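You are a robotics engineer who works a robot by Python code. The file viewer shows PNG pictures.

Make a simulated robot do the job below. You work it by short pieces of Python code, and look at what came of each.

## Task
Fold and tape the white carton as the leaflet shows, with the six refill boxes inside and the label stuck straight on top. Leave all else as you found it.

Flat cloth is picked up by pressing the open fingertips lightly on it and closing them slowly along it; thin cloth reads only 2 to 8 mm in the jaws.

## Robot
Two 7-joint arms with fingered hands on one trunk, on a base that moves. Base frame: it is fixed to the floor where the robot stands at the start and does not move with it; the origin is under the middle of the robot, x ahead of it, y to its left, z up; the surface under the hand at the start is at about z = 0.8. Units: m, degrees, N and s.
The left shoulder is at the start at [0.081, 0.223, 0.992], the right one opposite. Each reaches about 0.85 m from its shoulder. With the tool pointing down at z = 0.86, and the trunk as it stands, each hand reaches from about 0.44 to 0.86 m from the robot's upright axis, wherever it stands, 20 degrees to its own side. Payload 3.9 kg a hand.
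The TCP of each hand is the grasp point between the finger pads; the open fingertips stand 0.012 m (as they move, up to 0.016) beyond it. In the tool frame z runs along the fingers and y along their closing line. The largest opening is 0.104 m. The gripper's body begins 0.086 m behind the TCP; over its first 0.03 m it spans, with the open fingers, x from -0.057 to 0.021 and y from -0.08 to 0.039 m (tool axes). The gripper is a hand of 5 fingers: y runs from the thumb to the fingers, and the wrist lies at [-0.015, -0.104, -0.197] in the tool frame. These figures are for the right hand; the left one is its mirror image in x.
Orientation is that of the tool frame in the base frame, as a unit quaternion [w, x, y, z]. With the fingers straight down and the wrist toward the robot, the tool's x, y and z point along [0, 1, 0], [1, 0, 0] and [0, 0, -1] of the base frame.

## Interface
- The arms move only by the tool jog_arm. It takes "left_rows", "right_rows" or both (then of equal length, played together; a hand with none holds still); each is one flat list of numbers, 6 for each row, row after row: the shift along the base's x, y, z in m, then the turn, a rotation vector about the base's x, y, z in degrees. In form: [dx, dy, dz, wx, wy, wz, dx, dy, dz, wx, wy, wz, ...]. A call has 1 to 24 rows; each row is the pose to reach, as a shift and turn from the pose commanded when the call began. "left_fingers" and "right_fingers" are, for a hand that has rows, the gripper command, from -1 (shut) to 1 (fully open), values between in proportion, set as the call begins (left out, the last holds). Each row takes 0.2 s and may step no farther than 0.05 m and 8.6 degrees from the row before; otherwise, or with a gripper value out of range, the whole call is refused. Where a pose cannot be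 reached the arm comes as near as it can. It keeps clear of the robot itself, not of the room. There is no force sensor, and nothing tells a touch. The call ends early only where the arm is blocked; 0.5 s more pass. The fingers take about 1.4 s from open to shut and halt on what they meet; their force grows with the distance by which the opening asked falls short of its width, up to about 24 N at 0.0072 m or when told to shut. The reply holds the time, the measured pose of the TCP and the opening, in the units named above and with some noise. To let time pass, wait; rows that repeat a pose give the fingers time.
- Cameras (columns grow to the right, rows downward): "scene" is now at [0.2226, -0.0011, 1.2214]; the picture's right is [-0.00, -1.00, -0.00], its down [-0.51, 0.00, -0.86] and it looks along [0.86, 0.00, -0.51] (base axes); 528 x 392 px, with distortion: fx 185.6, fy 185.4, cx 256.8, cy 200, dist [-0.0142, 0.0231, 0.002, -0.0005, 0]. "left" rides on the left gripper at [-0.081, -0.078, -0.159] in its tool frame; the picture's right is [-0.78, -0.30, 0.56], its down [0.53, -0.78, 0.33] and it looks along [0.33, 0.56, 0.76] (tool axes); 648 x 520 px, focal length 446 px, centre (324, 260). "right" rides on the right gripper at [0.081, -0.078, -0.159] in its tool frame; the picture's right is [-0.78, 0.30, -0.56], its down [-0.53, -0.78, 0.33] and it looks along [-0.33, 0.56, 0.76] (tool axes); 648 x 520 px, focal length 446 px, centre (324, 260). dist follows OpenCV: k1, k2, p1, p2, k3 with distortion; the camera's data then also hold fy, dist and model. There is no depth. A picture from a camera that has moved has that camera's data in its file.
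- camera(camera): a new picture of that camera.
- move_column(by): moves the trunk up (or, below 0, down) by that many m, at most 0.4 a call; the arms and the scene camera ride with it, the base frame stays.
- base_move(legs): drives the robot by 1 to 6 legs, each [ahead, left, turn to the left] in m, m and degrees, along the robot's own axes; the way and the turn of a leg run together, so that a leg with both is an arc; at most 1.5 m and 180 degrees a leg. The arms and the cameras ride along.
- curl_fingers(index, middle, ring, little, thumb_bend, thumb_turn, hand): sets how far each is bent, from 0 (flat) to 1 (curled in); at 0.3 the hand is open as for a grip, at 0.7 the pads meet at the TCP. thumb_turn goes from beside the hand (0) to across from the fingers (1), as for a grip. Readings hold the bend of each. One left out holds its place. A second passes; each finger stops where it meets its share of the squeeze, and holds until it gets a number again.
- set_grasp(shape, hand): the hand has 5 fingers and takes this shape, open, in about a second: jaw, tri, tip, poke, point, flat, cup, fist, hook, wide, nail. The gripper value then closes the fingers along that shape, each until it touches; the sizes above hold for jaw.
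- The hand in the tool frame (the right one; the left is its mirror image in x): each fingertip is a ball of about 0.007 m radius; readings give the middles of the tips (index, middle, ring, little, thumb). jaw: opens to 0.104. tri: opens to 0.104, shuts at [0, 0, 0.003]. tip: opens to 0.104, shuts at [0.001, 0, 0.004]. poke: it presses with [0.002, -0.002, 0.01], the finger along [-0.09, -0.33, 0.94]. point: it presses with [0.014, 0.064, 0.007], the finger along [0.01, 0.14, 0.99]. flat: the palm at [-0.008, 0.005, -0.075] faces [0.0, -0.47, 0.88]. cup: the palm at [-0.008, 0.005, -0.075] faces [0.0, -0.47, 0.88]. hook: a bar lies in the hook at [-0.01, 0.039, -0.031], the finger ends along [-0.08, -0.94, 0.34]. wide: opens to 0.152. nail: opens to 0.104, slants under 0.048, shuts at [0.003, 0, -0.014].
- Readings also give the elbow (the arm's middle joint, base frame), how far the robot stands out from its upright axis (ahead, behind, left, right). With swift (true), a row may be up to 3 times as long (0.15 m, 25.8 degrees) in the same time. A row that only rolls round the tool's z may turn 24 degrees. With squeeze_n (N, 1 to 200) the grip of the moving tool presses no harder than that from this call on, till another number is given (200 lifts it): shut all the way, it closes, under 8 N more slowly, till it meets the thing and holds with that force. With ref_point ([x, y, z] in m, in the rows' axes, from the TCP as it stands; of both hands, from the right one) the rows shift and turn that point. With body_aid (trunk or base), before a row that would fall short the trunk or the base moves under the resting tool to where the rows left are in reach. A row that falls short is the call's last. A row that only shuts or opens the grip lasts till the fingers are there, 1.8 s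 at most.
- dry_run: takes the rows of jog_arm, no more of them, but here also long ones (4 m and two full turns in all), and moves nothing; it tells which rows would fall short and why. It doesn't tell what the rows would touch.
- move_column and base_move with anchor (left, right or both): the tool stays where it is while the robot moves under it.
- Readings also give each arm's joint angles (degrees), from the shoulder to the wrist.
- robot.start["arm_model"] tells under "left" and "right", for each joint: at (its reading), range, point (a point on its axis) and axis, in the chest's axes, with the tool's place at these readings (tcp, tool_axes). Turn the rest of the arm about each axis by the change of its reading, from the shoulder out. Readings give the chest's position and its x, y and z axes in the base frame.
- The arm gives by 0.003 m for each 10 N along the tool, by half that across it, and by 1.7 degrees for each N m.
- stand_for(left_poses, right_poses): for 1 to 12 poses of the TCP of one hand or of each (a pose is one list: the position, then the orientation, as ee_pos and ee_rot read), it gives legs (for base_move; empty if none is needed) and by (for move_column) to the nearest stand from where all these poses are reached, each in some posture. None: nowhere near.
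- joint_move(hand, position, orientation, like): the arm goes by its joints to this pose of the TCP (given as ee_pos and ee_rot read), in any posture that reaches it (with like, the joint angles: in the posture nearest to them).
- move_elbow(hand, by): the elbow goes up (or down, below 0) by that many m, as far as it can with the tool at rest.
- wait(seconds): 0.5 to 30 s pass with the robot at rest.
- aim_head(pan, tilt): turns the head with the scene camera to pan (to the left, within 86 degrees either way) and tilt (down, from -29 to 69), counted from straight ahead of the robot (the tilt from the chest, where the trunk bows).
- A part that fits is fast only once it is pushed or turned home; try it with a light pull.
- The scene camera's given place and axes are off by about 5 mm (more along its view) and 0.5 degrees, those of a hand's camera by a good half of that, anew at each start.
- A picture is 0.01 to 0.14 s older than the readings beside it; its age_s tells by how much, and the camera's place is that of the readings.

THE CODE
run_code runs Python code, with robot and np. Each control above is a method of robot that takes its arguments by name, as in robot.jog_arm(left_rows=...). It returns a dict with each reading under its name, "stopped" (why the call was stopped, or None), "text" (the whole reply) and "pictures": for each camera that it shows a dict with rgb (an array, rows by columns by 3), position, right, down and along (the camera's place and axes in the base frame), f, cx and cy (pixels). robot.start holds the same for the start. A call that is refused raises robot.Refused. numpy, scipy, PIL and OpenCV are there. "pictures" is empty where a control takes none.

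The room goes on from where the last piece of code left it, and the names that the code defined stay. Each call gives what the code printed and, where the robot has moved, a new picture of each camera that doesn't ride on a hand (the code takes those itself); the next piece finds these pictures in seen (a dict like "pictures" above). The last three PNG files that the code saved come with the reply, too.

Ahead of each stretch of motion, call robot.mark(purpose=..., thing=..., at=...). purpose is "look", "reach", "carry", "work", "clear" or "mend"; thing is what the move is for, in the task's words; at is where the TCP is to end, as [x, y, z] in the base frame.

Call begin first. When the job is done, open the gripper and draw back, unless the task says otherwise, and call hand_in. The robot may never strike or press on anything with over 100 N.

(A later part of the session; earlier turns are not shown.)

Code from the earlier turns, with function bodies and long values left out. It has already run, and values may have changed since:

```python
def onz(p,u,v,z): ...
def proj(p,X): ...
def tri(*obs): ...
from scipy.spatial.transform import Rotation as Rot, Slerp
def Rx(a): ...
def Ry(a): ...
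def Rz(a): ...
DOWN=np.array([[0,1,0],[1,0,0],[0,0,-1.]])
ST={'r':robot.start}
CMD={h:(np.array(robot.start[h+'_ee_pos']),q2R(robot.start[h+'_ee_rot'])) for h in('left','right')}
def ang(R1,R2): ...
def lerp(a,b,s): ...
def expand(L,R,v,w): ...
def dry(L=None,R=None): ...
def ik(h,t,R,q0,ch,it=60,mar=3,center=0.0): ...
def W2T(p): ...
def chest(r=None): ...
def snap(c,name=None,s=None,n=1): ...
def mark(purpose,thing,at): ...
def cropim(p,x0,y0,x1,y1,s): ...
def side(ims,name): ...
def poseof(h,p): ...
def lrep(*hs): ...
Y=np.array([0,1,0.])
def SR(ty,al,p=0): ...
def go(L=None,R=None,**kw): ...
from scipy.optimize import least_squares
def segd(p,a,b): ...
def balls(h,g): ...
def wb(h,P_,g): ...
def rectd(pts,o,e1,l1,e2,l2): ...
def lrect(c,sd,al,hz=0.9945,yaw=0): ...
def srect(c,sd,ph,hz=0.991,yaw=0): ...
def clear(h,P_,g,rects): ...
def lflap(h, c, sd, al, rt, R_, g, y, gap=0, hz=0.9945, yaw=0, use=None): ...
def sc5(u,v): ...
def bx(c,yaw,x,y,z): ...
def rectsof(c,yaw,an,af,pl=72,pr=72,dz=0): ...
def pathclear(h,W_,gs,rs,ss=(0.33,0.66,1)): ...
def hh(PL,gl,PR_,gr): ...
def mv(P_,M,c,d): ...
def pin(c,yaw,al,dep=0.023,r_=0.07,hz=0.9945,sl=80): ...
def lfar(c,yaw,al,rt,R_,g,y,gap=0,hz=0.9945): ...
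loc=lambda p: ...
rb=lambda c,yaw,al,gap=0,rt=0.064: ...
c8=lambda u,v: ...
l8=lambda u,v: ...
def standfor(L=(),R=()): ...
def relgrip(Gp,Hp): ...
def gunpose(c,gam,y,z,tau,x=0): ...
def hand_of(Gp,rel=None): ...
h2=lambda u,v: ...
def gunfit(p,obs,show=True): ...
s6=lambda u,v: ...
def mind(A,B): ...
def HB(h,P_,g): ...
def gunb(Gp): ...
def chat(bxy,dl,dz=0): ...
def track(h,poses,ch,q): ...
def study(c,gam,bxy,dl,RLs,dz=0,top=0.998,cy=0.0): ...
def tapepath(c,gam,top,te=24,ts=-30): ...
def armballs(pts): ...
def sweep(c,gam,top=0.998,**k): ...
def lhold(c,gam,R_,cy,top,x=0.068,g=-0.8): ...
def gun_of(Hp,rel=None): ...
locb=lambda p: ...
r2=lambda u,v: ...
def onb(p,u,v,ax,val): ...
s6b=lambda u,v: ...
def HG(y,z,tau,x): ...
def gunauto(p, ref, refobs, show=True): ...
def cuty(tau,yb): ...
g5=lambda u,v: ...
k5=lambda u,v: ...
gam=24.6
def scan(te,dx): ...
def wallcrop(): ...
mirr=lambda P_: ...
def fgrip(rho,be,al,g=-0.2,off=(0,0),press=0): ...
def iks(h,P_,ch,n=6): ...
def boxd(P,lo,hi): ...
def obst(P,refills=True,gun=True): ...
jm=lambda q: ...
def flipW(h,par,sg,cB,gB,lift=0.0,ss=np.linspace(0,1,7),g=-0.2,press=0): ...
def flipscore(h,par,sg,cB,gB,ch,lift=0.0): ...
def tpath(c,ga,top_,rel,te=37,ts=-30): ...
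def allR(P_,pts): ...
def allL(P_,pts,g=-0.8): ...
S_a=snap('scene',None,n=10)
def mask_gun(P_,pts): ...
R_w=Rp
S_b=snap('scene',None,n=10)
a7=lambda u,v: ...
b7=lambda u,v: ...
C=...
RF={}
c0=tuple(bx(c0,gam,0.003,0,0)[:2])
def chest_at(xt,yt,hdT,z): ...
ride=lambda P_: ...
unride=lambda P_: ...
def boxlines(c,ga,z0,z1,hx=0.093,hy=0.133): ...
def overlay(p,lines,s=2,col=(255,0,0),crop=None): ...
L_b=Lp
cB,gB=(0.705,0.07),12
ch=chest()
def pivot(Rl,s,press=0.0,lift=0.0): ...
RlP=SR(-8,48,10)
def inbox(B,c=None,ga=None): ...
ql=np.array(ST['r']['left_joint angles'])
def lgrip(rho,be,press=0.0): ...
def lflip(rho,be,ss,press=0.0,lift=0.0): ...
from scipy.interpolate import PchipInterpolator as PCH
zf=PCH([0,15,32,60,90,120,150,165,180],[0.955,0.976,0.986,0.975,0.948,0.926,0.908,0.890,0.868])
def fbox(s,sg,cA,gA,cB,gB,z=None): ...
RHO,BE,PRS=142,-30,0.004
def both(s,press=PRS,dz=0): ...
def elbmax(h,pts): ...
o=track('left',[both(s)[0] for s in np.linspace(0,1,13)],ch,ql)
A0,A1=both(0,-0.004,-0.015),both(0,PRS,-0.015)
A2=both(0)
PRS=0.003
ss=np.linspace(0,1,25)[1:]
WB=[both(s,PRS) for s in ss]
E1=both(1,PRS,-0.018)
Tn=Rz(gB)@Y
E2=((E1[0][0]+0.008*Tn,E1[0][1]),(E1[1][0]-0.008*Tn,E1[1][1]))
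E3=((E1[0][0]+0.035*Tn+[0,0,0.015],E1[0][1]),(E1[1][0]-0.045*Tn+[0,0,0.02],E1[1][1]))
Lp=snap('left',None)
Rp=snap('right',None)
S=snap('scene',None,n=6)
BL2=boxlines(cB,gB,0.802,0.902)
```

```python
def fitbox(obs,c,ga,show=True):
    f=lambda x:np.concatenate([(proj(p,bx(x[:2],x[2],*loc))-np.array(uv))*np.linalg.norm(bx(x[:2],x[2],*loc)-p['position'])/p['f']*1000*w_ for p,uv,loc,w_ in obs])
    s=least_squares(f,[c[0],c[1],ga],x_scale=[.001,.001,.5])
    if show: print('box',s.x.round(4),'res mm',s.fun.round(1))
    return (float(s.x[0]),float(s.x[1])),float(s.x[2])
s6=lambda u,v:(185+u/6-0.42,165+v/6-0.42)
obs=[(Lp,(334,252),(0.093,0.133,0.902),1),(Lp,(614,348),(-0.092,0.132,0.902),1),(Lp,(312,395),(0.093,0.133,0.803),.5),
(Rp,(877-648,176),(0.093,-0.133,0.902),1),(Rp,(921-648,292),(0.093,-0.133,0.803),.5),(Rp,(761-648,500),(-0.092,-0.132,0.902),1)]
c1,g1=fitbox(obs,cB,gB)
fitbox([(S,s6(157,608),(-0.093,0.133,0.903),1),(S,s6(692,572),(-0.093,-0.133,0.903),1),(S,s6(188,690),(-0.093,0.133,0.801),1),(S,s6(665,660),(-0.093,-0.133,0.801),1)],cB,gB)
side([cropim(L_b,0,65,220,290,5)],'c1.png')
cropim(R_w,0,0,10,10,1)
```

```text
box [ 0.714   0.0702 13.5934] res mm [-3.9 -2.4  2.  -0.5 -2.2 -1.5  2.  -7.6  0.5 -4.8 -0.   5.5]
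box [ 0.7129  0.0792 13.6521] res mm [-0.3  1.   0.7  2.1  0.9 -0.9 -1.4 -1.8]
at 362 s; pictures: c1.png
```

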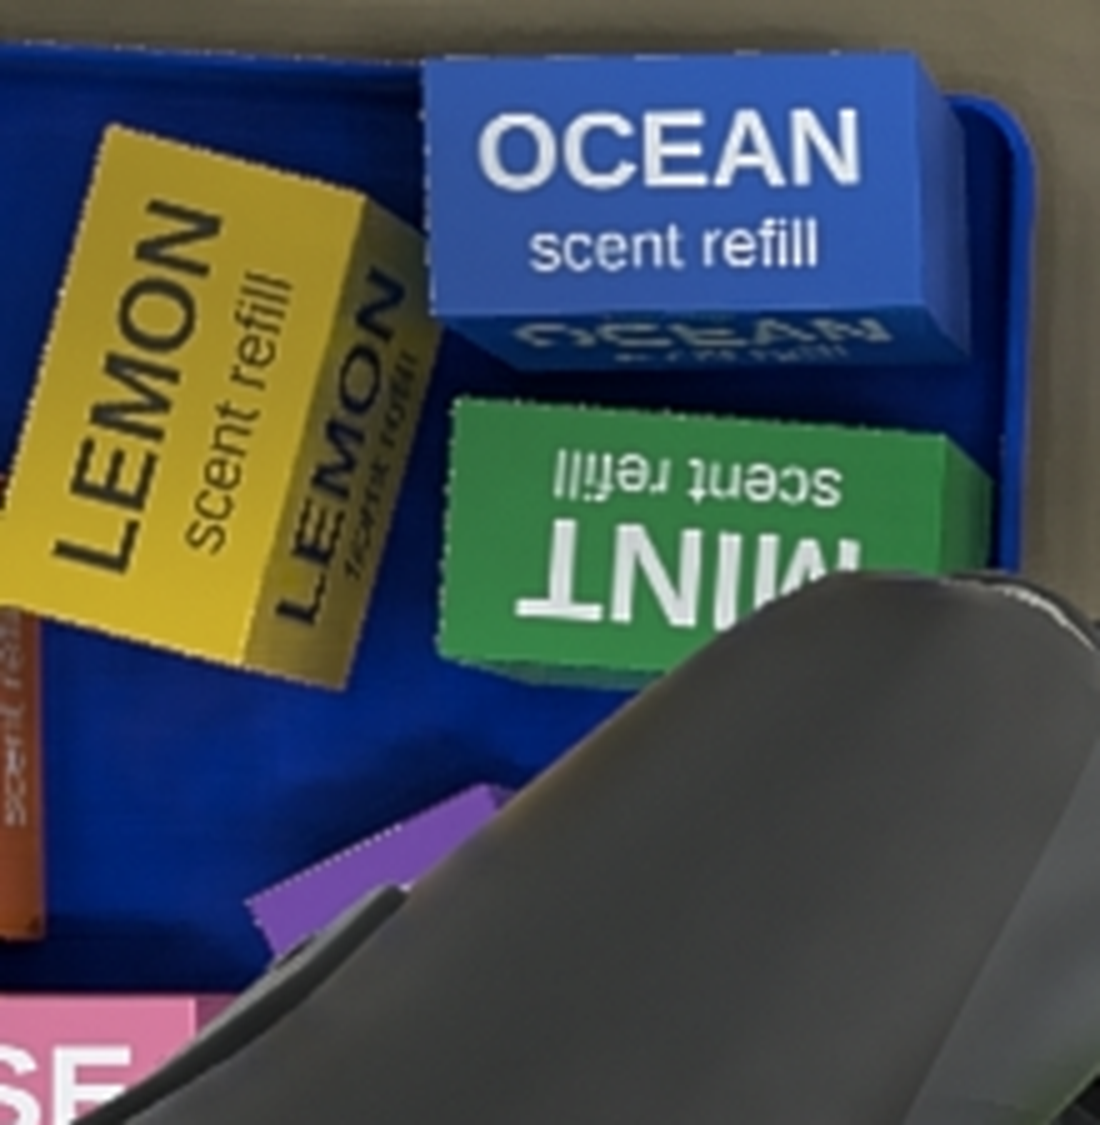

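```python
l5=lambda u,v:(u/5-0.4,65+v/5-0.4)
# local: a along the long side (yaw), b across; yaw 90 = long side along y'
OB={'OCEAN':[((424,60),(1,-1,1)),((916,53),(-1,-1,1)),((919,300),(-1,1,1)),((432,314),(1,1,1)),((969,360),(-1,1,0)),((518,370),(1,1,0)),((965,130),(-1,-1,0))],
'LEMON':[((108,124),(1,1,1)),((363,195),(1,-1,1)),((241,665),(-1,-1,1)),((343,689),(-1,-1,0))],
'MINT':[((457,398),(1,-1,1)),((946,436),(-1,-1,1)),((438,655),(1,1,1)),((991,480),(-1,-1,0)),((525,683),(1,1,0))]}
ZF=0.803
def rc_(p,k,D): return bx(p[:2],p[2],k[0]*D[0]/2,k[1]*D[1]/2,ZF+k[2]*D[2])
def f(x):
    return np.concatenate([proj(L_b,rc_(x[3+3*i:6+3*i],k,x[:3]))-l5(*uv) for i,n_ in enumerate(OB) for uv,k in OB[n_]])
s=least_squares(f,[.088,.046,.05,.9,.4,90,.857,.489,-10,.83,.39,87],x_scale=[.001]*3+[.001,.001,1]*3); print(s.x.round(4),np.abs(s.fun).max())
DR=s.x[:3]; zt=ZF+DR[2]
print('LAV',onz(L_b,*l5(247,903),zt),onz(L_b,*l5(484,785),zt),'ROSE',onz(L_b,*l5(196,996),zt),onz(L_b,*l5(0,996),zt),'PEACH',onz(L_b,*l5(43,938),ZF),onz(L_b,*l5(40,620),ZF))
RFs={}
for k,v in C.items():
    Q=np.array([(onz(S_a,*a7(*a),zt)+onz(S_b,*b7(*b),zt))/2 for a,b in v]); RFs[k]=Q.mean(0); print(k,Q.mean(0).round(4),round(RF[k][1],1))
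print('tray rim',onz(L_b,*l5(1032,300),0.815),onz(L_b,*l5(300,55),0.815))
```

```text
[  0.0899   0.0473   0.037    0.8944   0.3883  93.3648   0.8513   0.4776 -12.9172   0.827    0.383   87.823 ] 0.9890166141827592
LAV [0.758  0.4621 0.84  ] [0.781 0.42  0.84 ] ROSE [0.7406 0.4708 0.84  ] [0.7398 0.5057 0.84  ] PEACH [0.7507 0.5217 0.803 ] [0.8142 0.5239 0.803 ]
ROSE [0.7245 0.5358 0.84  ] -90.5
PEACH [0.8063 0.5704 0.84  ] 5.8
LAV [0.7391 0.4373 0.84  ] 27.7
LEMON [0.863  0.4955 0.84  ] -9.6
MINT [0.8378 0.3988 0.84  ] -93.1
OCEAN [0.9076 0.4043 0.84  ] -89.4
tray rim [0.8826 0.3273 0.815 ] [0.9248 0.47   0.815 ]
at 362 s; pictures: none, as the robot has not moved
```

```python
c0=(0.7125,0.074); gam=13.6
DR=np.array([0.09,0.047,0.038]); ZB=0.807
def hballs(h,g):
    B,nm=balls(h,g); a=(g+1)/2; B=B.copy()
    for i,n_ in enumerate(nm):
        if n_.endswith('tip') or n_.endswith('dip'): B[i,2]-=0.022*a*(1-a)*0.85
    s=-1 if h=='left' else 1
    ex=np.array([[-0.018*s,-0.056,-0.116,0.026],[0.088*s,-0.087,-0.172,0.024],[0.055*s,-0.085,-0.168,0.012],[0.03*s,-0.083,-0.166,0.012]])
    B[nm.index('wrist'),3]=0.047
    return np.vstack([B,ex]),nm+['p5','cam2','st1','st2']
def HBn(h,P_,g): B,nm=hballs(h,g); return np.c_[P_[0]+B[:,:3]@P_[1].T,B[:,3]]
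def walld(Bl,ztop=0.993):
    # distance of balls (box frame) to the four upright sheets
    out=[]
    for lo,hi in(((-0.093,-0.133,0.8),(-0.090,0.133,ztop)),((0.090,-0.133,0.8),(0.093,0.133,ztop)),((-0.093,-0.133,0.8),(0.093,-0.130,ztop)),((-0.093,0.130,0.8),(0.093,0.133,ztop))):
        out.append(np.linalg.norm(np.maximum(np.maximum(np.array(lo)-Bl[:,:3],Bl[:,:3]-np.array(hi)),0),axis=1)-Bl[:,3])
    return np.array(out)
gval=lambda w_:(w_-0.001)/0.052-1
def rgrasp(al,be,off,dep=0.010):
    # hand pose in a frame at the refill's top centre, y_tool along +x of that frame (long side along y)
    R_=DOWN@Ry(be)@Rx(al); B,nm=hballs('left',gval(0.047)); p=B[:,:3]@R_.T; i,t=nm.index('itip'),nm.index('ttip'); m=nm.index('mtip')
    return np.array([-(p[i,0]+p[t,0])/2,off-p[t,1],-dep-max(p[i,2],p[t,2],p[m,2])]),R_
def place(gr,c,ga,x,y,yaw,ztop): return (bx(c,ga,x,y,ztop)+Rz(ga+yaw)@gr[0],Rz(ga+yaw)@gr[1])
print((DOWN@Rx(10))@[0,-0.104,-0.197],(DOWN@Ry(10))@[0,0,-0.2])
ch=chest()
def slotclear(gr,x,y,yaw,w_=0.056):
    P_=place(gr,(0,0),0,x,y,yaw,ZB+DR[2]); B=HBn('left',P_,gval(w_)); nm=hballs('left',0)[1]
    d=np.min([walld(B+[0,0,dz,0]) for dz in(0,0.02,0.05,0.09)],0); k=np.unravel_index(d.argmin(),d.shape)
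    return d.min(),nm[k[1]]+'-'+'NFRL'[k[0]],(B[:,2]-B[:,3]).min()-ZB
for nm_,(x,y,yaw) in {'A':(0.04,-0.056,0),'B':(0.04,0.056,0),'1':(-0.036,-0.055,90),'1b':(-0.036,-0.04,90),'2':(-0.036,0.012,90),'4':(-0.036,0.078,90)}.items():
    out=[]
    for al in(-15,-10,-5,0,5,10,15):
        best=max(((*slotclear(rgrasp(al,be,off),x,y,yaw),be,off) for be in range(-25,26,5) for off in(-0.02,-0.01,0,0.01)),key=lambda k:min(k[0],k[2]))
        out.append((al,round(best[0]*1000),best[1],round(best[2]*1000),best[3],best[4]))
    print(nm_,out)
```

```text
[-0.0682  0.      0.2121] [ 0.     -0.0347  0.197 ]
A [(-15, -28, 'wrist-N', 3, 25, -0.02), (-10, -29, 'wrist-N', 10, 5, -0.02), (-5, -14, 'wrist-N', 16, 5, -0.02), (0, -2, 'ipip-F', 18, -5, 0.01), (5, -6, 'lpip-F', 7, -25, -0.02), (10, -10, 'lpip-F', 1, -25, -0.02), (15, -10, 'ipip-F', -4, -25, -0.02)]
B [(-15, -26, 'neck-L', 4, -25, 0.01), (-10, -26, 'p5-L', 9, -25, 0.01), (-5, -14, 'wrist-N', 16, 5, -0.02), (0, -2, 'ipip-F', 18, -5, -0.02), (5, -6, 'lpip-F', 11, -15, -0.02), (10, -10, 'lpip-F', 5, -15, -0.02), (15, -10, 'ipip-F', 0, -15, -0.02)]
1 [(-15, -18, 'p3-R', 4, -25, 0), (-10, -17, 'p5-N', 9, -20, 0.01), (-5, -16, 'p5-N', 13, -20, 0.01), (0, -15, 'p1-N', 13, -20, 0.01), (5, -15, 'p3-N', 9, -20, 0.01), (10, -2, 'neck-R', 8, 5, 0), (15, 5, 'cam-F', 2, 0, -0.02)]
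1b [(-15, -19, 'p5-N', 4, -20, 0.01), (-10, -17, 'p5-N', 9, -20, 0.01), (-5, -16, 'p5-N', 13, -20, 0.01), (0, -15, 'p1-N', 13, -20, 0.01), (5, -2, 'neck-R', 14, 5, 0), (10, 7, 'p4-N', 7, -5, -0.02), (15, 5, 'cam-F', 2, 0, -0.02)]
2 [(-15, -19, 'wrist-N', 4, -20, 0.01), (-10, -17, 'p5-N', 9, -20, 0.01), (-5, -9, 'wrist-R', 16, 5, 0.01), (0, 7, 'p2-N', 18, -5, -0.02), (5, 7, 'p4-N', 13, -5, -0.02), (10, 7, 'p4-N', 7, -5, -0.02), (15, 5, 'cam-F', 2, 0, -0.02)]
4 [(-15, 2, 'wrist-N', 5, 0, -0.01), (-10, 4, 'cam2-F', 10, 0, -0.01), (-5, 4, 'mpip-L', 16, 0, -0.01), (0, 0, 'ipip-L', 19, 0, -0.02), (5, -4, 'lpip-L', 12, -10, -0.02), (10, -8, 'lpip-L', 6, -10, -0.02), (15, -10, 'lpip-L', 1, -10, -0.02)]
at 362 s; pictures: none, as the robot has not moved
```

```python
ZT=0.843
RFP={'OCEAN':(0.8935,0.3868,93.4),'MINT':(0.8266,0.3815,87.8),'LEMON':(0.8505,0.4755,-12.9),'LAV':(0.729,0.419,28.5),'ROSE':(0.717,0.513,90.8),'PEACH':(0.795,0.548,3.0)}
def rlines(p,ztop,D=None):
    D=DR if D is None else D
    return boxlines(p[:2],p[2],ztop-D[2],ztop,D[0]/2,D[1]/2)
def cubd(B,p,ztop):
    Bl=inbox(B,p[:2],p[2]); lo=np.array([-DR[0]/2,-DR[1]/2,ztop-DR[2]]); hi=np.array([DR[0]/2,DR[1]/2,ztop])
    return np.linalg.norm(np.maximum(np.maximum(lo-Bl[:,:3],Bl[:,:3]-hi),0),axis=1)-Bl[:,3]
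def pickpose(k,gr,ahead=0.0):
    x,y,ya=RFP[k]; hy=ya-90 if abs(ya)>60 else ya+90
    return place(gr,(x,y),hy,ahead,0,0,ZT)
def detail(gr,x,y,yaw,zt_=None,w_=0.056):
    P_=place(gr,(0,0),0,x,y,yaw,zt_ or ZB+DR[2]+0.002); B=HBn('left',P_,gval(w_)); nm=hballs('left',0)[1]
    d=np.min([walld(B+[0,0,dz,0]) for dz in(0,0.02,0.05,0.09)],0)
    return ' '.join(f"{'NFRL'[i]}:{d[i].min()*1000:.0f}({nm[d[i].argmin()]})" for i in range(4))
for al in(0,2,4):
    for be,off,T_ in((0,-0.005,-0.03),(-5,-0.005,-0.035),(0,-0.015,0.066)):
        print('AB',al,be,off,T_,detail(rgrasp(al,be,off,0.009),0.035,T_,0))
for al,T_ in((10,-0.045),(8,-0.04),(3,0.012),(-6,0.078)):
    for be,off in((0,-0.02),(-5,-0.02),(-5,-0.012)):
        print('X',al,be,off,T_,detail(rgrasp(al,be,off,0.009),-0.039,T_,90))
ch=chest(); ql=np.array(ST['r']['left_joint angles']); qr=np.array(ST['r']['right_joint angles'])
grA=rgrasp(2,-3,-0.008,0.009); PK=pickpose('OCEAN',grA,0.003); PKup=(PK[0]+[0,0,0.05],PK[1])
print(ang(CMD['left'][1],PK[1]))
WL=[(CMD['left'][0]+[0.0,0.03,0.05],lerp(CMD['left'],PKup,0.15)[1]),(np.array([0.78,0.35,0.95]),lerp(CMD['left'],PKup,0.65)[1]),PKup]
Rpark=(bx(c0,gam,0.0,-0.27,1.0),SR(gam,32)); WRr=[(CMD['right'][0]+[0.01,-0.04,0.04],CMD['right'][1]),Rpark]
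P_=expand(WL,WRr,0.04,7.5); o=track('left',P_['left'],ch,ql)
for p,k in zip(P_['left'],o):
    B=np.vstack([HBn('left',p,0),armballs(k[2])]); print(k[0].round(),round(k[1],1),k[2][3].round(2),'box',walld(inbox(B)).min().round(3),{a:round(float(b),3) for a,b in obst(B).items() if b<0.06})
dry(L=WL,R=WRr+[WRr[-1]])
```

```text
AB 0 0 -0.005 -0.03 N:3(wrist) F:3(ipip) R:-6(cam) L:105(lmcp)
AB 0 -5 -0.005 -0.035 N:1(wrist) F:3(ipip) R:5(cam) L:97(wrist)
AB 0 0 -0.015 0.066 N:3(wrist) F:3(ipip) R:71(cam2) L:19(lmcp)
AB 2 0 -0.005 -0.03 N:9(wrist) F:1(lpip) R:-5(cam) L:105(lmcp)
AB 2 -5 -0.005 -0.035 N:7(wrist) F:1(lpip) R:6(cam) L:98(wrist)
AB 2 0 -0.015 0.066 N:9(wrist) F:1(lpip) R:72(cam2) L:19(lmcp)
AB 4 0 -0.005 -0.03 N:14(wrist) F:-0(lpip) R:-5(cam) L:105(lmcp)
AB 4 -5 -0.005 -0.035 N:13(wrist) F:-0(lpip) R:7(cam) L:98(wrist)
AB 4 0 -0.015 0.066 N:14(wrist) F:-0(lpip) R:72(cam2) L:19(lmcp)
X 10 0 -0.02 -0.045 N:11(lmcp) F:9(cam) R:8(neck) L:115(lpip)
X 10 -5 -0.02 -0.045 N:4(p4) F:25(cam) R:8(neck) L:115(lpip)
X 10 -5 -0.012 -0.045 N:-4(p4) F:33(cam) R:8(neck) L:115(lpip)
X 8 0 -0.02 -0.04 N:11(lmcp) F:9(cam) R:7(neck) L:112(lpip)
X 8 -5 -0.02 -0.04 N:4(p4) F:25(cam) R:7(wrist) L:112(lpip)
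X 8 -5 -0.012 -0.04 N:-4(p4) F:32(cam2) R:7(wrist) L:112(lpip)
X 3 0 -0.02 0.012 N:11(lmcp) F:7(cam2) R:22(wrist) L:64(lpip)
X 3 -5 -0.02 0.012 N:4(p2) F:24(cam2) R:21(wrist) L:64(lpip)
X 3 -5 -0.012 0.012 N:-4(p2) F:30(cam2) R:21(wrist) L:64(lpip)
X -6 0 -0.02 0.078 N:11(lmcp) F:-2(cam2) R:43(wrist) L:5(mpip)
X -6 -5 -0.02 0.078 N:2(wrist) F:15(cam2) R:42(wrist) L:5(mpip)
X -6 -5 -0.012 0.078 N:-5(wrist) F:22(cam2) R:42(wrist) L:5(mpip)
70.0858905847703
[   1.   61.  -43.  105. -135.  -28. -137.] 0.0 [0.25 0.5  1.05] box 0.043 {'tray': 0.038}
[  -1.   67.  -38.  111. -128.  -20. -141.] 0.0 [0.24 0.52 1.08] box 0.056 {'wall': 0.052}
[   4.   68.  -36.  112. -127.   -9. -139.] 0.0 [0.25 0.52 1.09] box 0.064 {'wall': 0.047}
[  14.   69.  -40.  111. -128.    1. -136.] 0.0 [0.27 0.53 1.1 ] box 0.072 {'wall': 0.041}
[  30.   71.  -53.  110. -126.    9. -134.] 0.0 [0.3  0.53 1.12] box 0.082 {'wall': 0.034}
[  47.   70.  -66.  106. -121.   17. -137.] 0.0 [0.32 0.54 1.14] box 0.099 {'wall': 0.031}
[  60.   67.  -74.  102. -115.   26. -141.] 0.0 [0.35 0.53 1.15] box 0.117 {'wall': 0.034}
[  67.   61.  -80.   94. -114.   31. -143.] 0.0 [0.39 0.52 1.16] box 0.123 {'wall': 0.045, 'tray': 0.056}
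[  73.   54.  -87.   85. -112.   35. -145.] 0.0 [0.43 0.51 1.16] box 0.107 {'tray': 0.042}
[  78.   46.  -93.   74. -108.   37. -149.] 0.0 [0.47 0.48 1.17] box 0.091 {'tray': 0.028}
[  79.   37.  -96.   60. -103.   41. -156.] 0.1 [0.51 0.45 1.17] box 0.089 {'tray': 0.01}
every row is in reach
left fingertips at the last pose, as now bent (base frame): [[0.993, 0.085, 0.882], [0.996, 0.102, 0.881], [1.001, 0.117, 0.884], [1.006, 0.133, 0.895], [0.943, 0.104, 0.885]]
right fingertips at the last pose, as now bent (base frame): [[0.69, -0.403, 0.999], [0.687, -0.417, 0.991], [0.688, -0.433, 0.985], [0.724, -0.455, 0.987], [0.686, -0.41, 0.999]]
at 362 s; pictures: scene
```

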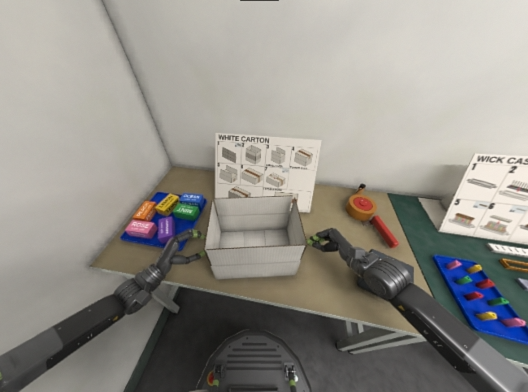

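```python
grA=rgrasp(1.5,-4,-0.007,0.009); PK=pickpose('OCEAN',grA,0.003); PKup=(PK[0]+[0,0,0.055],PK[1])
WL=[(CMD['left'][0]+[0.04,0.02,0.045],lerp(CMD['left'],PKup,0.15)[1]),(np.array([0.80,0.315,0.945]),lerp(CMD['left'],PKup,0.6)[1]),PKup]
P_=expand(WL,WRr,0.04,7.5); o=track('left',P_['left'],ch,ql)
print([round(elbmax('left',k[2]),2).item() for k in o],[walld(inbox(HBn('left',p,0))).min().round(3).item() for p in P_['left']],min(obst(HBn('left',p,0))['leaf'] for p in P_['left'] if 'leaf' in obst(HBn('left',p,0))))
mark('reach','OCEAN refill box',PK[0])
go(L=WL,R=WRr,lf=gval(0.058),squeeze_n=200)
print(W2T(ST['r']['left_elbow']),ST['r']['left_fingertips'])
Lp=snap('left',None,n=2); Rp=snap('right',None,n=2)
RL=sum([rlines(RFP[k],ZT) for k in RFP],[])
overlay(Lp,RL).save('l.png'); overlay(Rp,boxlines(c0,gam,0.902,0.993)).save('r.png')
```

```text
[0.53, 0.53, 0.54, 0.54, 0.54, 0.53, 0.53, 0.52, 0.5, 0.48, 0.45] [0.033, 0.037, 0.041, 0.048, 0.061, 0.071, 0.08, 0.099, 0.098, 0.091, 0.095] 0.1165680063586264
t 365.2
 left: pos [0.8966 0.3803 0.8899] err [-0.9  0.1 -1.7]mm 0.3deg w=0.0555 q=[67.8, 38.3, -72.0, 62.4, -114.7, 49.3, -160.3]
 right: pos [ 0.7756 -0.1875  0.9993] err [-0.3  0.9 -0.7]mm 0.1deg w=0.0 q=[20.9, 72.9, -22.3, 117.0, -98.9, 49.0, -142.0]
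[0.4988 0.4504 1.1244] [[-0.0052, 0.0354, 0.0033], [0.0112, 0.036, 0.004], [0.0274, 0.0352, -0.0002], [0.0421, 0.0383, -0.0121], [0.0002, -0.0366, 0.0029]]
at 365 s; pictures: scene, l.png, r.png
```

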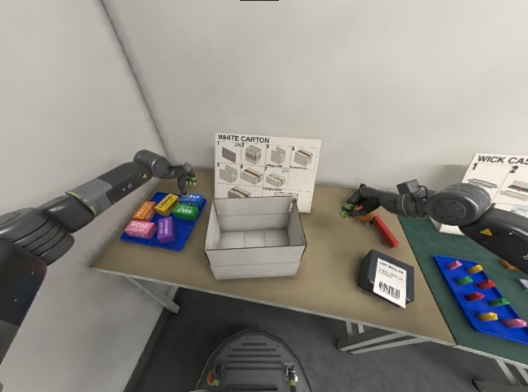

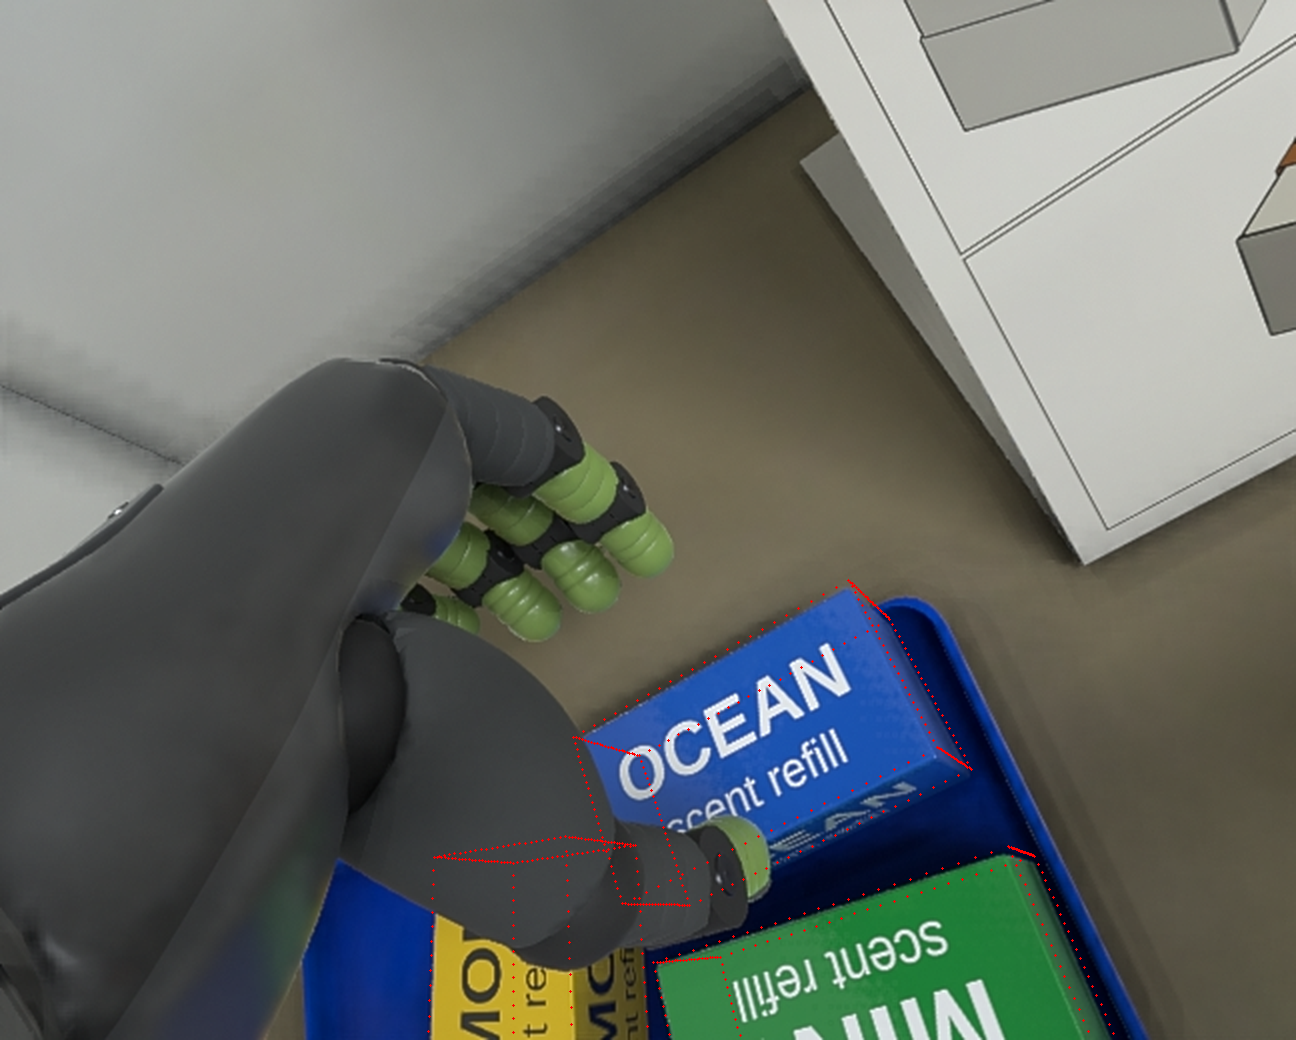

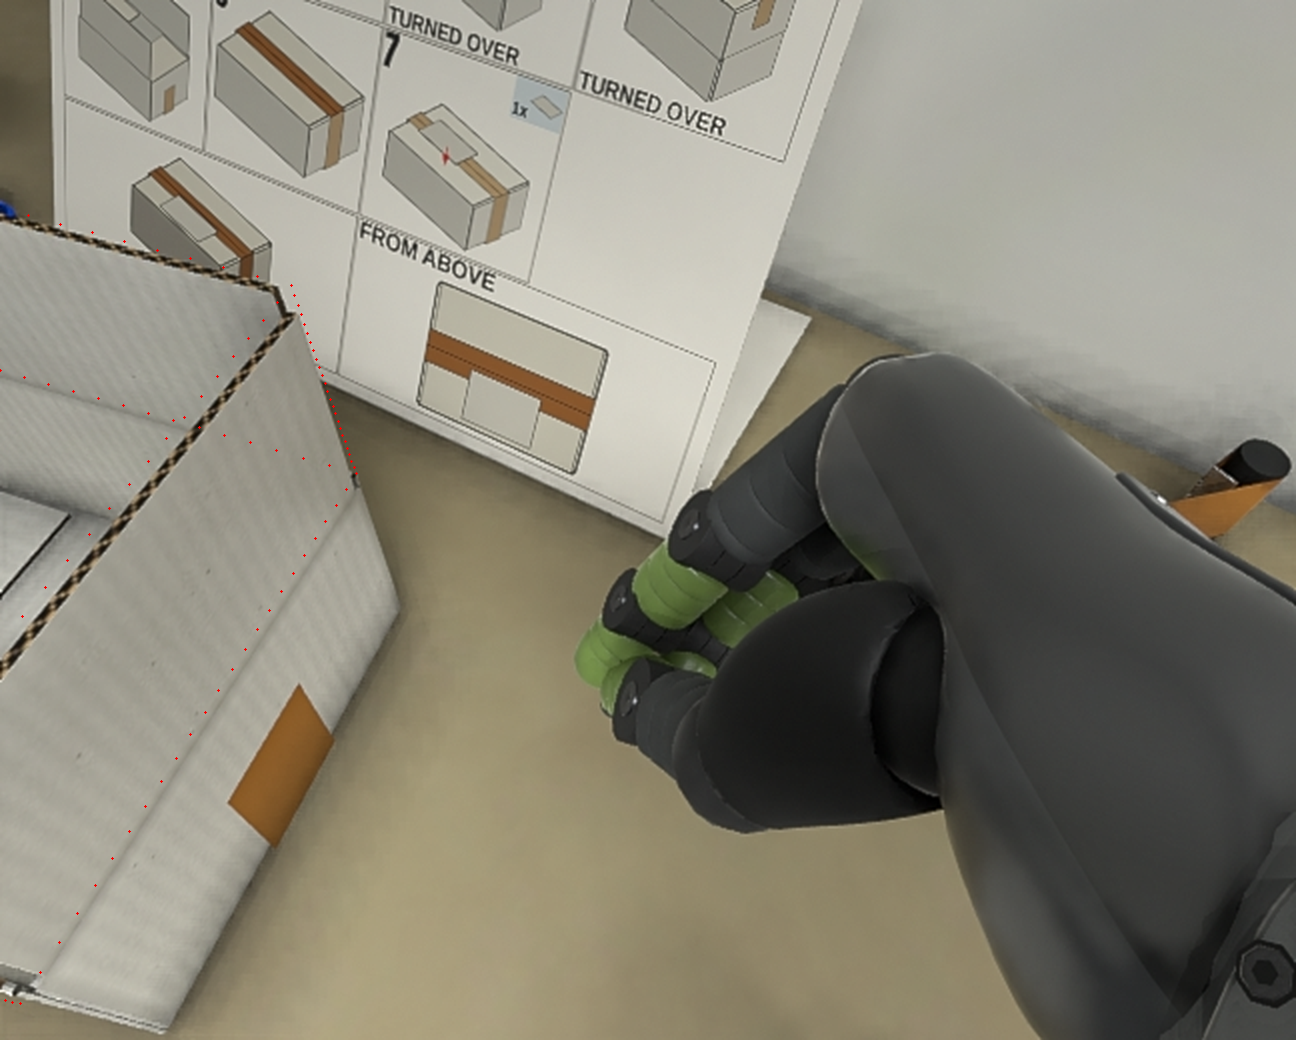

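```python
h2=lambda u,v:(u/2-.25,v/2-.25)
for nm_,a,b in(('O fr',(847,588),(916,53)),('O nr',(933,756),(919,300)),('O nr bottom',(968,769),(969,360)),('M fr',(1005,855),(946,436)),('M fl',(656,963),(457,398))):
    print(nm_,tri((Lp,*h2(*a)),(L_b,*l5(*b))))
for nm_,uv,y_ in(('crease far',(359,489),-0.133),('bottom far',(399,611),-0.133),('bottom near',(166,1030),-0.133),('crease near',(33,990),-0.133),('flap far',(296,317),-0.133),('flap edge',(5,680),-0.133)): print(nm_,onb(Rp,*h2(*uv),1,y_),locb(onz(Rp,*h2(*uv),0.8)) if 'bottom' in nm_ else '')
print(locb(onz(Rp,*h2(277,287),0.992)),locb(onz(Rp,*h2(0,216),0.992)))
```

```text
O fr (array([0.9235, 0.3466, 0.8313]), [0.0006, 0.0006])
O nr (array([0.8706, 0.3406, 0.8502]), [0.0009, 0.0009])
O nr bottom (array([0.8724, 0.3411, 0.8073]), [0.0002, 0.0002])
M fr (array([0.8471, 0.3361, 0.846 ]), [0.0007, 0.0007])
M fl (array([0.8514, 0.4243, 0.8446]), [0.0003, 0.0003])
crease far [ 0.0918 -0.133   0.8934] 
bottom far [ 0.0902 -0.133   0.7984] [ 0.0895 -0.1337  0.8   ]
bottom near [-0.0911 -0.133   0.8055] [-0.0913 -0.1308  0.8   ]
crease near [-0.0895 -0.133   0.9001] 
flap far [ 0.0905 -0.133   0.9827] 
flap edge [-0.0354 -0.133   0.9843] 
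[ 0.0918 -0.1289  0.992 ] [ 0.0906 -0.0357  0.992 ]
at 365 s; pictures: none, as the robot has not moved
```

```python
PK=pickpose('OCEAN',grA,0.004)
go(L=[(PK[0]+[0,0,0.02],PK[1]),PK],v=[0.02,0.007]); lrep('left')
go(L=[PK],lf=-1,squeeze_n=10); print(ST['r']['left_fingertips'],ST['r']['left_bend'])
mark('carry','OCEAN refill box',bx(c0,gam,0.035,-0.04,0.84))
go(L=[(PK[0]+[-0.005,0,0.05],PK[1])],v=0.02); print(ST['r']['left_fingertips'])
Lp=snap('left',None,n=2); pl=poseof('left',Lp)
overlay(Lp,rlines((RFP['OCEAN'][0]-0.005+0.004,RFP['OCEAN'][1],RFP['OCEAN'][2]),ZT+0.05)+rlines(RFP['MINT'],ZT)).save('l.png')
```

```text
t 367.2
 left: pos [0.898  0.3804 0.8371] err [-0.5  0.2  0.5]mm 0.3deg w=0.0555 q=[63.7, 35.0, -72.8, 55.7, -114.5, 43.0, -163.2]
 live left [0.8977 0.3815 0.8353] err [-0.8  1.2 -1.3] 0.34 bend [0.48, 0.48, 0.48, 0.48, 0.49, 1.0] 
   tips [[0.9333, 0.378, 0.8315], [0.9329, 0.3943, 0.8295], [0.8611, 0.3795, 0.8333]]
t 368.3
 left: pos [0.8981 0.3804 0.8374] err [-0.4  0.1  0.8]mm 0.3deg w=0.045 q=[63.7, 35.0, -72.8, 55.7, -114.5, 43.0, -163.2]
[[-0.0064, 0.0257, 0.0035], [0.0108, 0.0277, 0.0054], [0.0261, 0.0289, 0.0001], [0.0413, 0.026, -0.0125], [0.0002, -0.0355, 0.0029]] [0.56, 0.55, 0.53, 0.58, 0.5, 1.0]
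t 369.6
 left: pos [0.8924 0.3798 0.8864] err [-1.1 -0.5 -0.2]mm 0.4deg w=0.0395 q=[67.6, 38.7, -72.6, 63.2, -114.8, 49.5, -159.5]
[[-0.006, 0.0243, 0.0048], [0.0102, 0.0264, 0.0048], [0.0282, 0.0281, 0.0001], [0.0425, 0.0249, -0.0116], [-0.0009, -0.0319, 0.0033]]
at 370 s; pictures: scene, l.png
```

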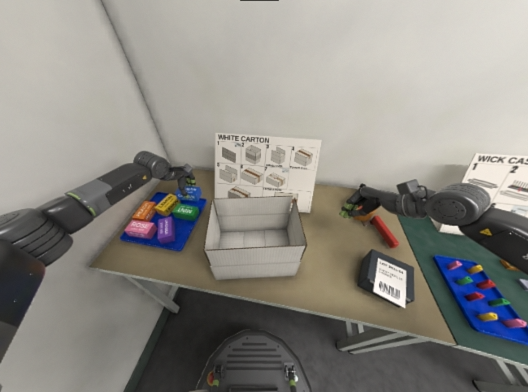

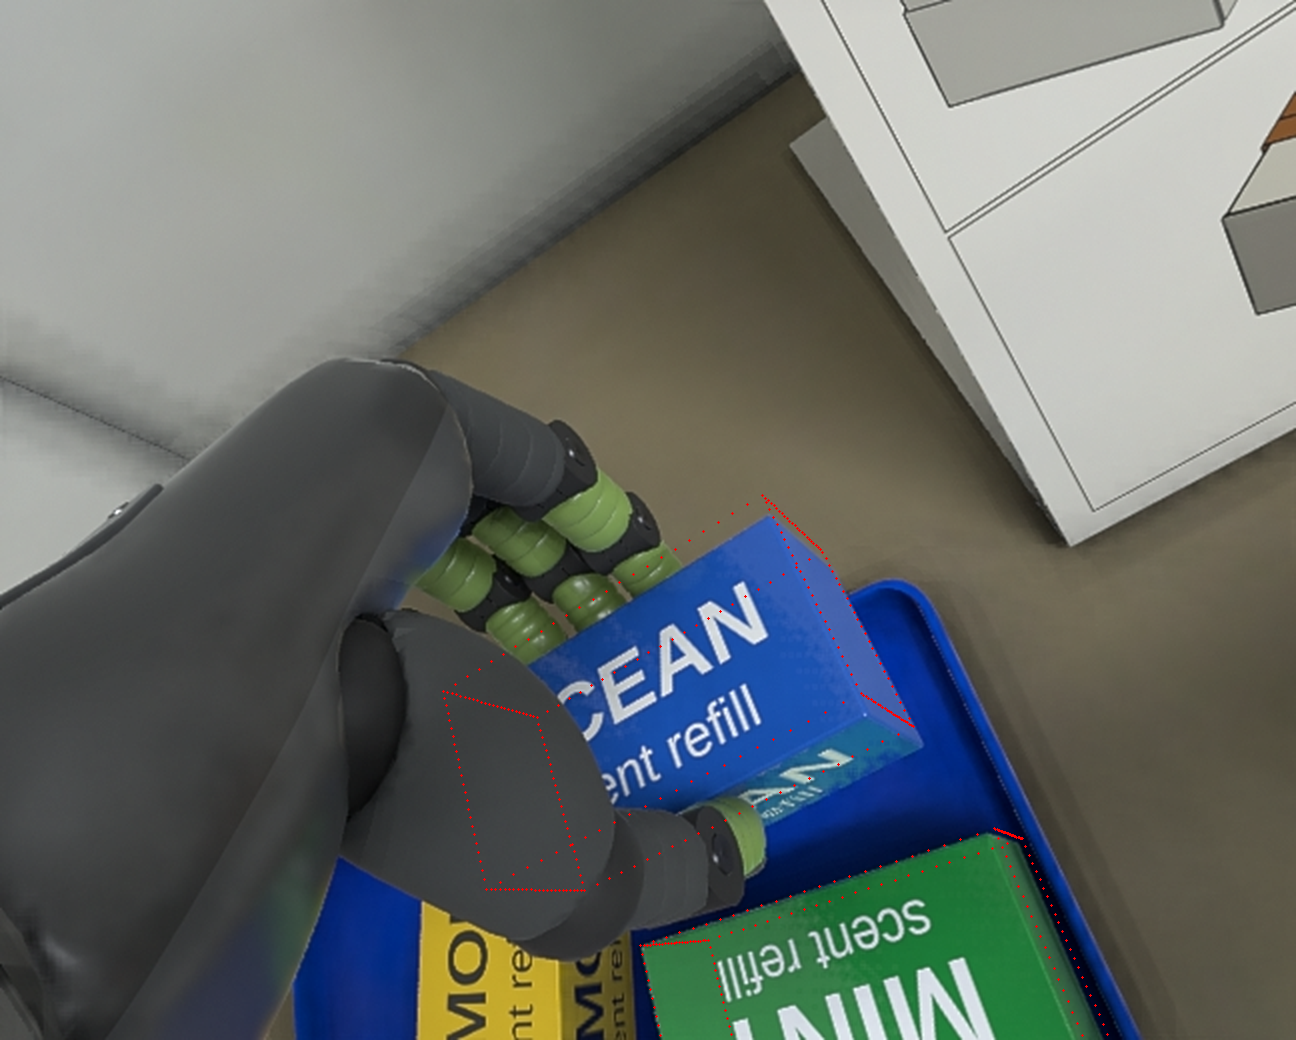

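```python
def armcheck(W_,g,h='left',held=None):
    q=np.array(ST['r'][h+'_joint angles'],float); P_=expand(W_,None,0.04,7.5)[h]; ch=chest(); res=[]
    for p in P_:
        q,ep,er,pts=ik(h,*p,q,ch,center=0); A=armballs(pts); B=HBn(h,p,g); ob=obst(np.vstack([A,B]),refills=False,gun=False)
        res.append((ep*1000+er,jm(q),walld(inbox(A)).min(),walld(inbox(B)).min(),0.62-0.055-elbmax(h,pts),ob['wall'],ob.get('leaf',9)))
    res=np.array(res); print('err %.1f jm %.0f arm-box %.3f hand-box %.3f elbowworst %.3f wall %.3f leaf %.3f'%(res[:,0].max(),*res[:,1:].min(0)),'end q',q.round(),'elbow',pts[3].round(2)); return res
PA=place(grA,c0,gam,0.038,-0.035,0,ZB+DR[2]+0.002); PAup=(np.array([*PA[0][:2],1.04]),PA[1])
WL=[(np.array([0.86,0.355,0.98]),PK[1]),(np.array([0.80,0.27,1.05]),lerp(PK,PA,0.4)[1]),PAup]
armcheck(WL+[PA],gval(0.047))
go(L=WL,v=0.045); print(W2T(ST['r']['left_elbow']))
Lp=snap('left',None,n=2); Rp=snap('right',None); S=snap('scene',None,n=4)
BLu=boxlines(c0,gam,0.902,0.993,0.0915,0.1315)+boxlines(c0,gam,0.807,0.807,0.09,0.13)
overlay(Lp,BLu).save('l.png')
```

```text
err 0.0 jm 12 arm-box 0.015 hand-box 0.001 elbowworst 0.075 wall 0.083 leaf 0.103 end q [  64.   14.  -93.   96. -152.   81.  -86.] elbow [0.56 0.33 1.08]
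t 372.5
 left: pos [0.7581 0.0423 1.0408] err [-1.7 -0.2  0.8]mm 0.2deg w=0.0393 q=[82.5, 14.6, -78.1, 106.4, -131.2, 98.5, -91.2]
[0.5862 0.3395 1.1799]
at 372 s; pictures: scene, l.png
```

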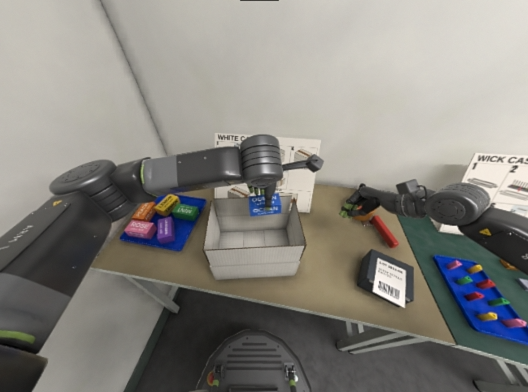

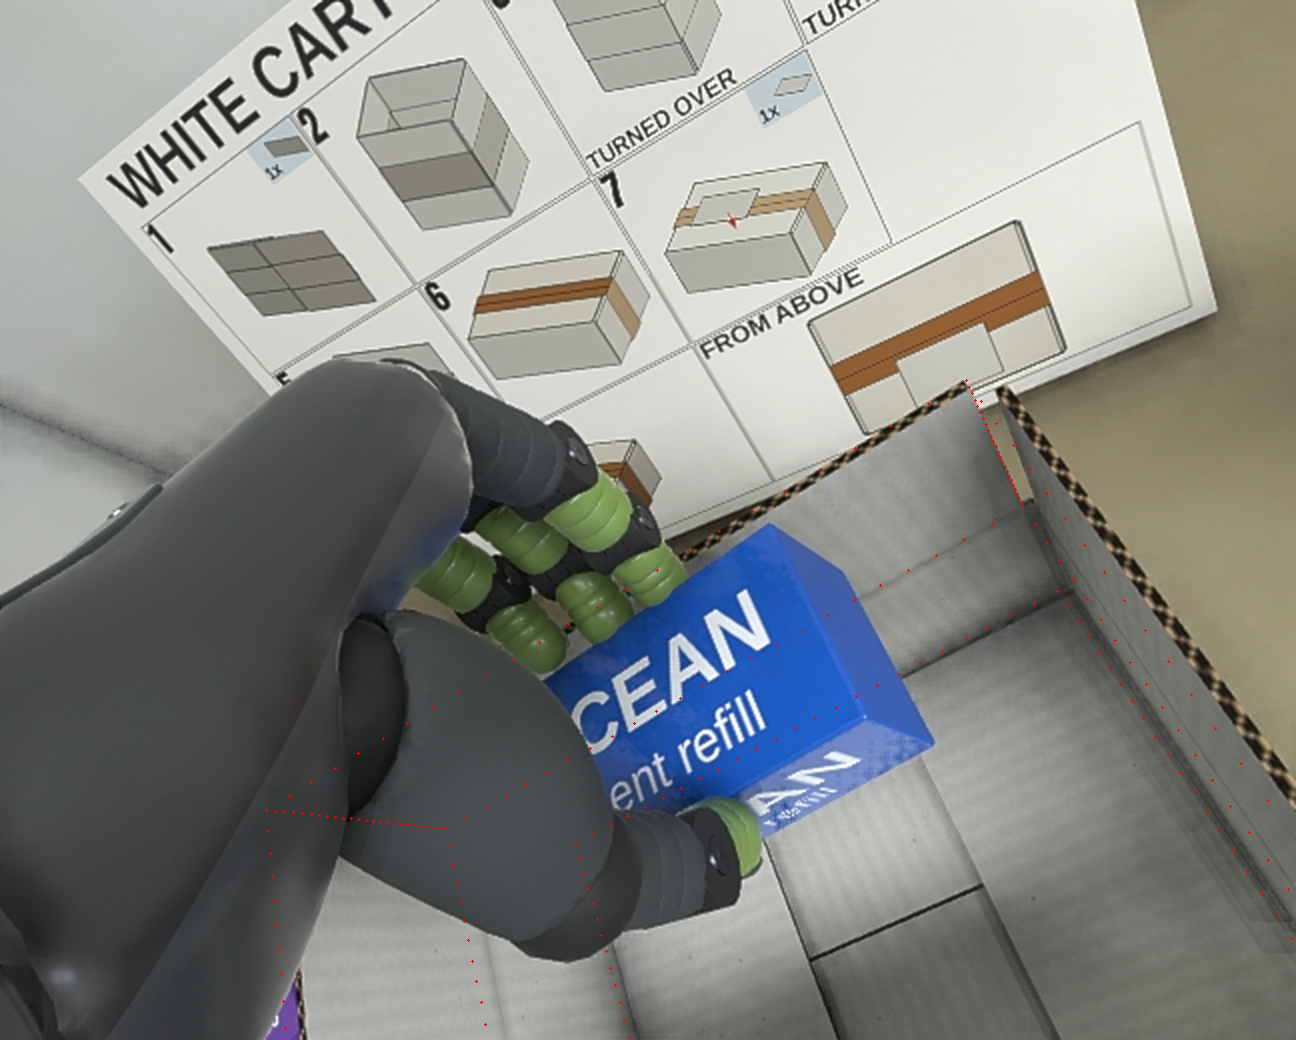

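```python
DR=np.array([0.089,0.046,0.038])
def heldfit(p,obs,guess):
    # guess=(centre,R) of the refill; returns its pose
    def G(x): return guess[0]+x[:3],Rot.from_rotvec(x[3:]).as_matrix()@guess[1]
    f=lambda x:np.concatenate([proj(p,G(x)[0]+G(x)[1]@(np.array(k)*DR/2))-np.array(uv) for uv,k in obs]+[x[:3]*100,x[3:]*2])
    s=least_squares(f,np.zeros(6)); print('shift box-frame mm',(Rz(-gam)@s.x[:3]*1000).round(1),'turn',np.degrees(Rz(-gam)@s.x[3:]).round(1),'res',s.fun[:-6].round(1)); return G(s.x)
pl=poseof('left',Lp); cen=pl[0]-Rz(gam)@grA[0]-[0,0,DR[2]/2]
Gr=heldfit(Lp,[(h2(772,524),(-1,-1,1)),(h2(865,716),(-1,1,1)),(h2(935,744),(-1,1,-1)),(h2(841,568),(-1,-1,-1)),],(cen,Rz(gam+90)))
c1,g1=fitbox([(Lp,h2(1072,591),(0.09,-0.13,0.805),1),(Lp,h2(1030,503),(0.09,-0.13,0.899),1),(Lp,h2(810,958),(0,0.042,0.805),1),(Lp,h2(983,887),(0,-0.042,0.805),1)],c0,gam)
for nm_,uv,z in(('far flap r',(966,385),0.992),('far flap',(688,553),0.992),('right flap far',(1003,390),0.989),('right flap',(1292,790),0.989),('left flap',(300,1000),0.989),('floor far',(905,677),0.805),('floor corner',(1072,591),0.805),('seam l',(810,958),0.805),('seam r',(983,887),0.805)): print(nm_,locb(onz(Lp,*h2(*uv),z)))
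```

```text
shift box-frame mm [-3.5 -1.6 -7.1] turn [-5.1  0.8  0.2] res [-0.8 -0.9  0.5  0.6 -0.7 -0.8  0.9  1.1]
box [ 0.7135  0.07   13.3802] res mm [-1.6 -1.5  2.   2.3 -2.1  1.3  1.8 -2.1]
far flap r [ 0.0908 -0.131   0.992 ]
far flap [ 0.0914 -0.0434  0.992 ]
right flap far [ 0.0855 -0.1378  0.989 ]
right flap [-0.0226 -0.1365  0.989 ]
left flap [0.0295 0.1288 0.989 ]
floor far [ 0.0881 -0.0557  0.805 ]
floor corner [ 0.0877 -0.1349  0.805 ]
seam l [0.0004 0.0356 0.805 ]
seam r [-0.0011 -0.0439  0.805 ]
at 372 s; pictures: none, as the robot has not moved
```

```python
c0=(0.7128,0.0708); gam=13.5
PA=place(grA,c0,gam,0.037,-0.035,0,ZB+DR[2]+0.005)
WL=[(PA[0]+[0,0,0.12],PA[1]),(PA[0]+[0,0,0.025],PA[1]),PA]
go(L=WL,v=[0.04,0.03,0.008]); lrep('left'); print(W2T(ST['r']['left_elbow']))
Lp=snap('left',None); S=snap('scene',None,n=4)
BLu=boxlines(c0,gam,0.902,0.993,0.0915,0.1315)+boxlines(c0,gam,0.806,0.806,0.09,0.13)
overlay(Lp,BLu+rlines((*bx(c0,gam,0.0335,-0.036,0)[:2],gam+90),0.844)).save('l.png'); overlay(S,BLu,6,crop=(185,165,355,315)).save('s.png')
```

```text
t 374.9
 left: pos [0.759  0.0393 0.8456] err [-0.1  0.4  2. ]mm 0.2deg w=0.0399 q=[65.9, 14.1, -93.6, 97.0, -151.2, 80.6, -85.0]
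 live left [0.7582 0.0388 0.8453] err [-0.9 -0.2  1.7] 0.31 bend [0.56, 0.56, 0.56, 0.59, 0.54, 1.0] 
   tips [[0.7832, 0.0381, 0.8403], [0.7804, 0.0551, 0.8403], [0.7266, 0.0305, 0.8431]]
[0.5623 0.3308 1.0863]
at 375 s; pictures: scene, l.png, s.png
```

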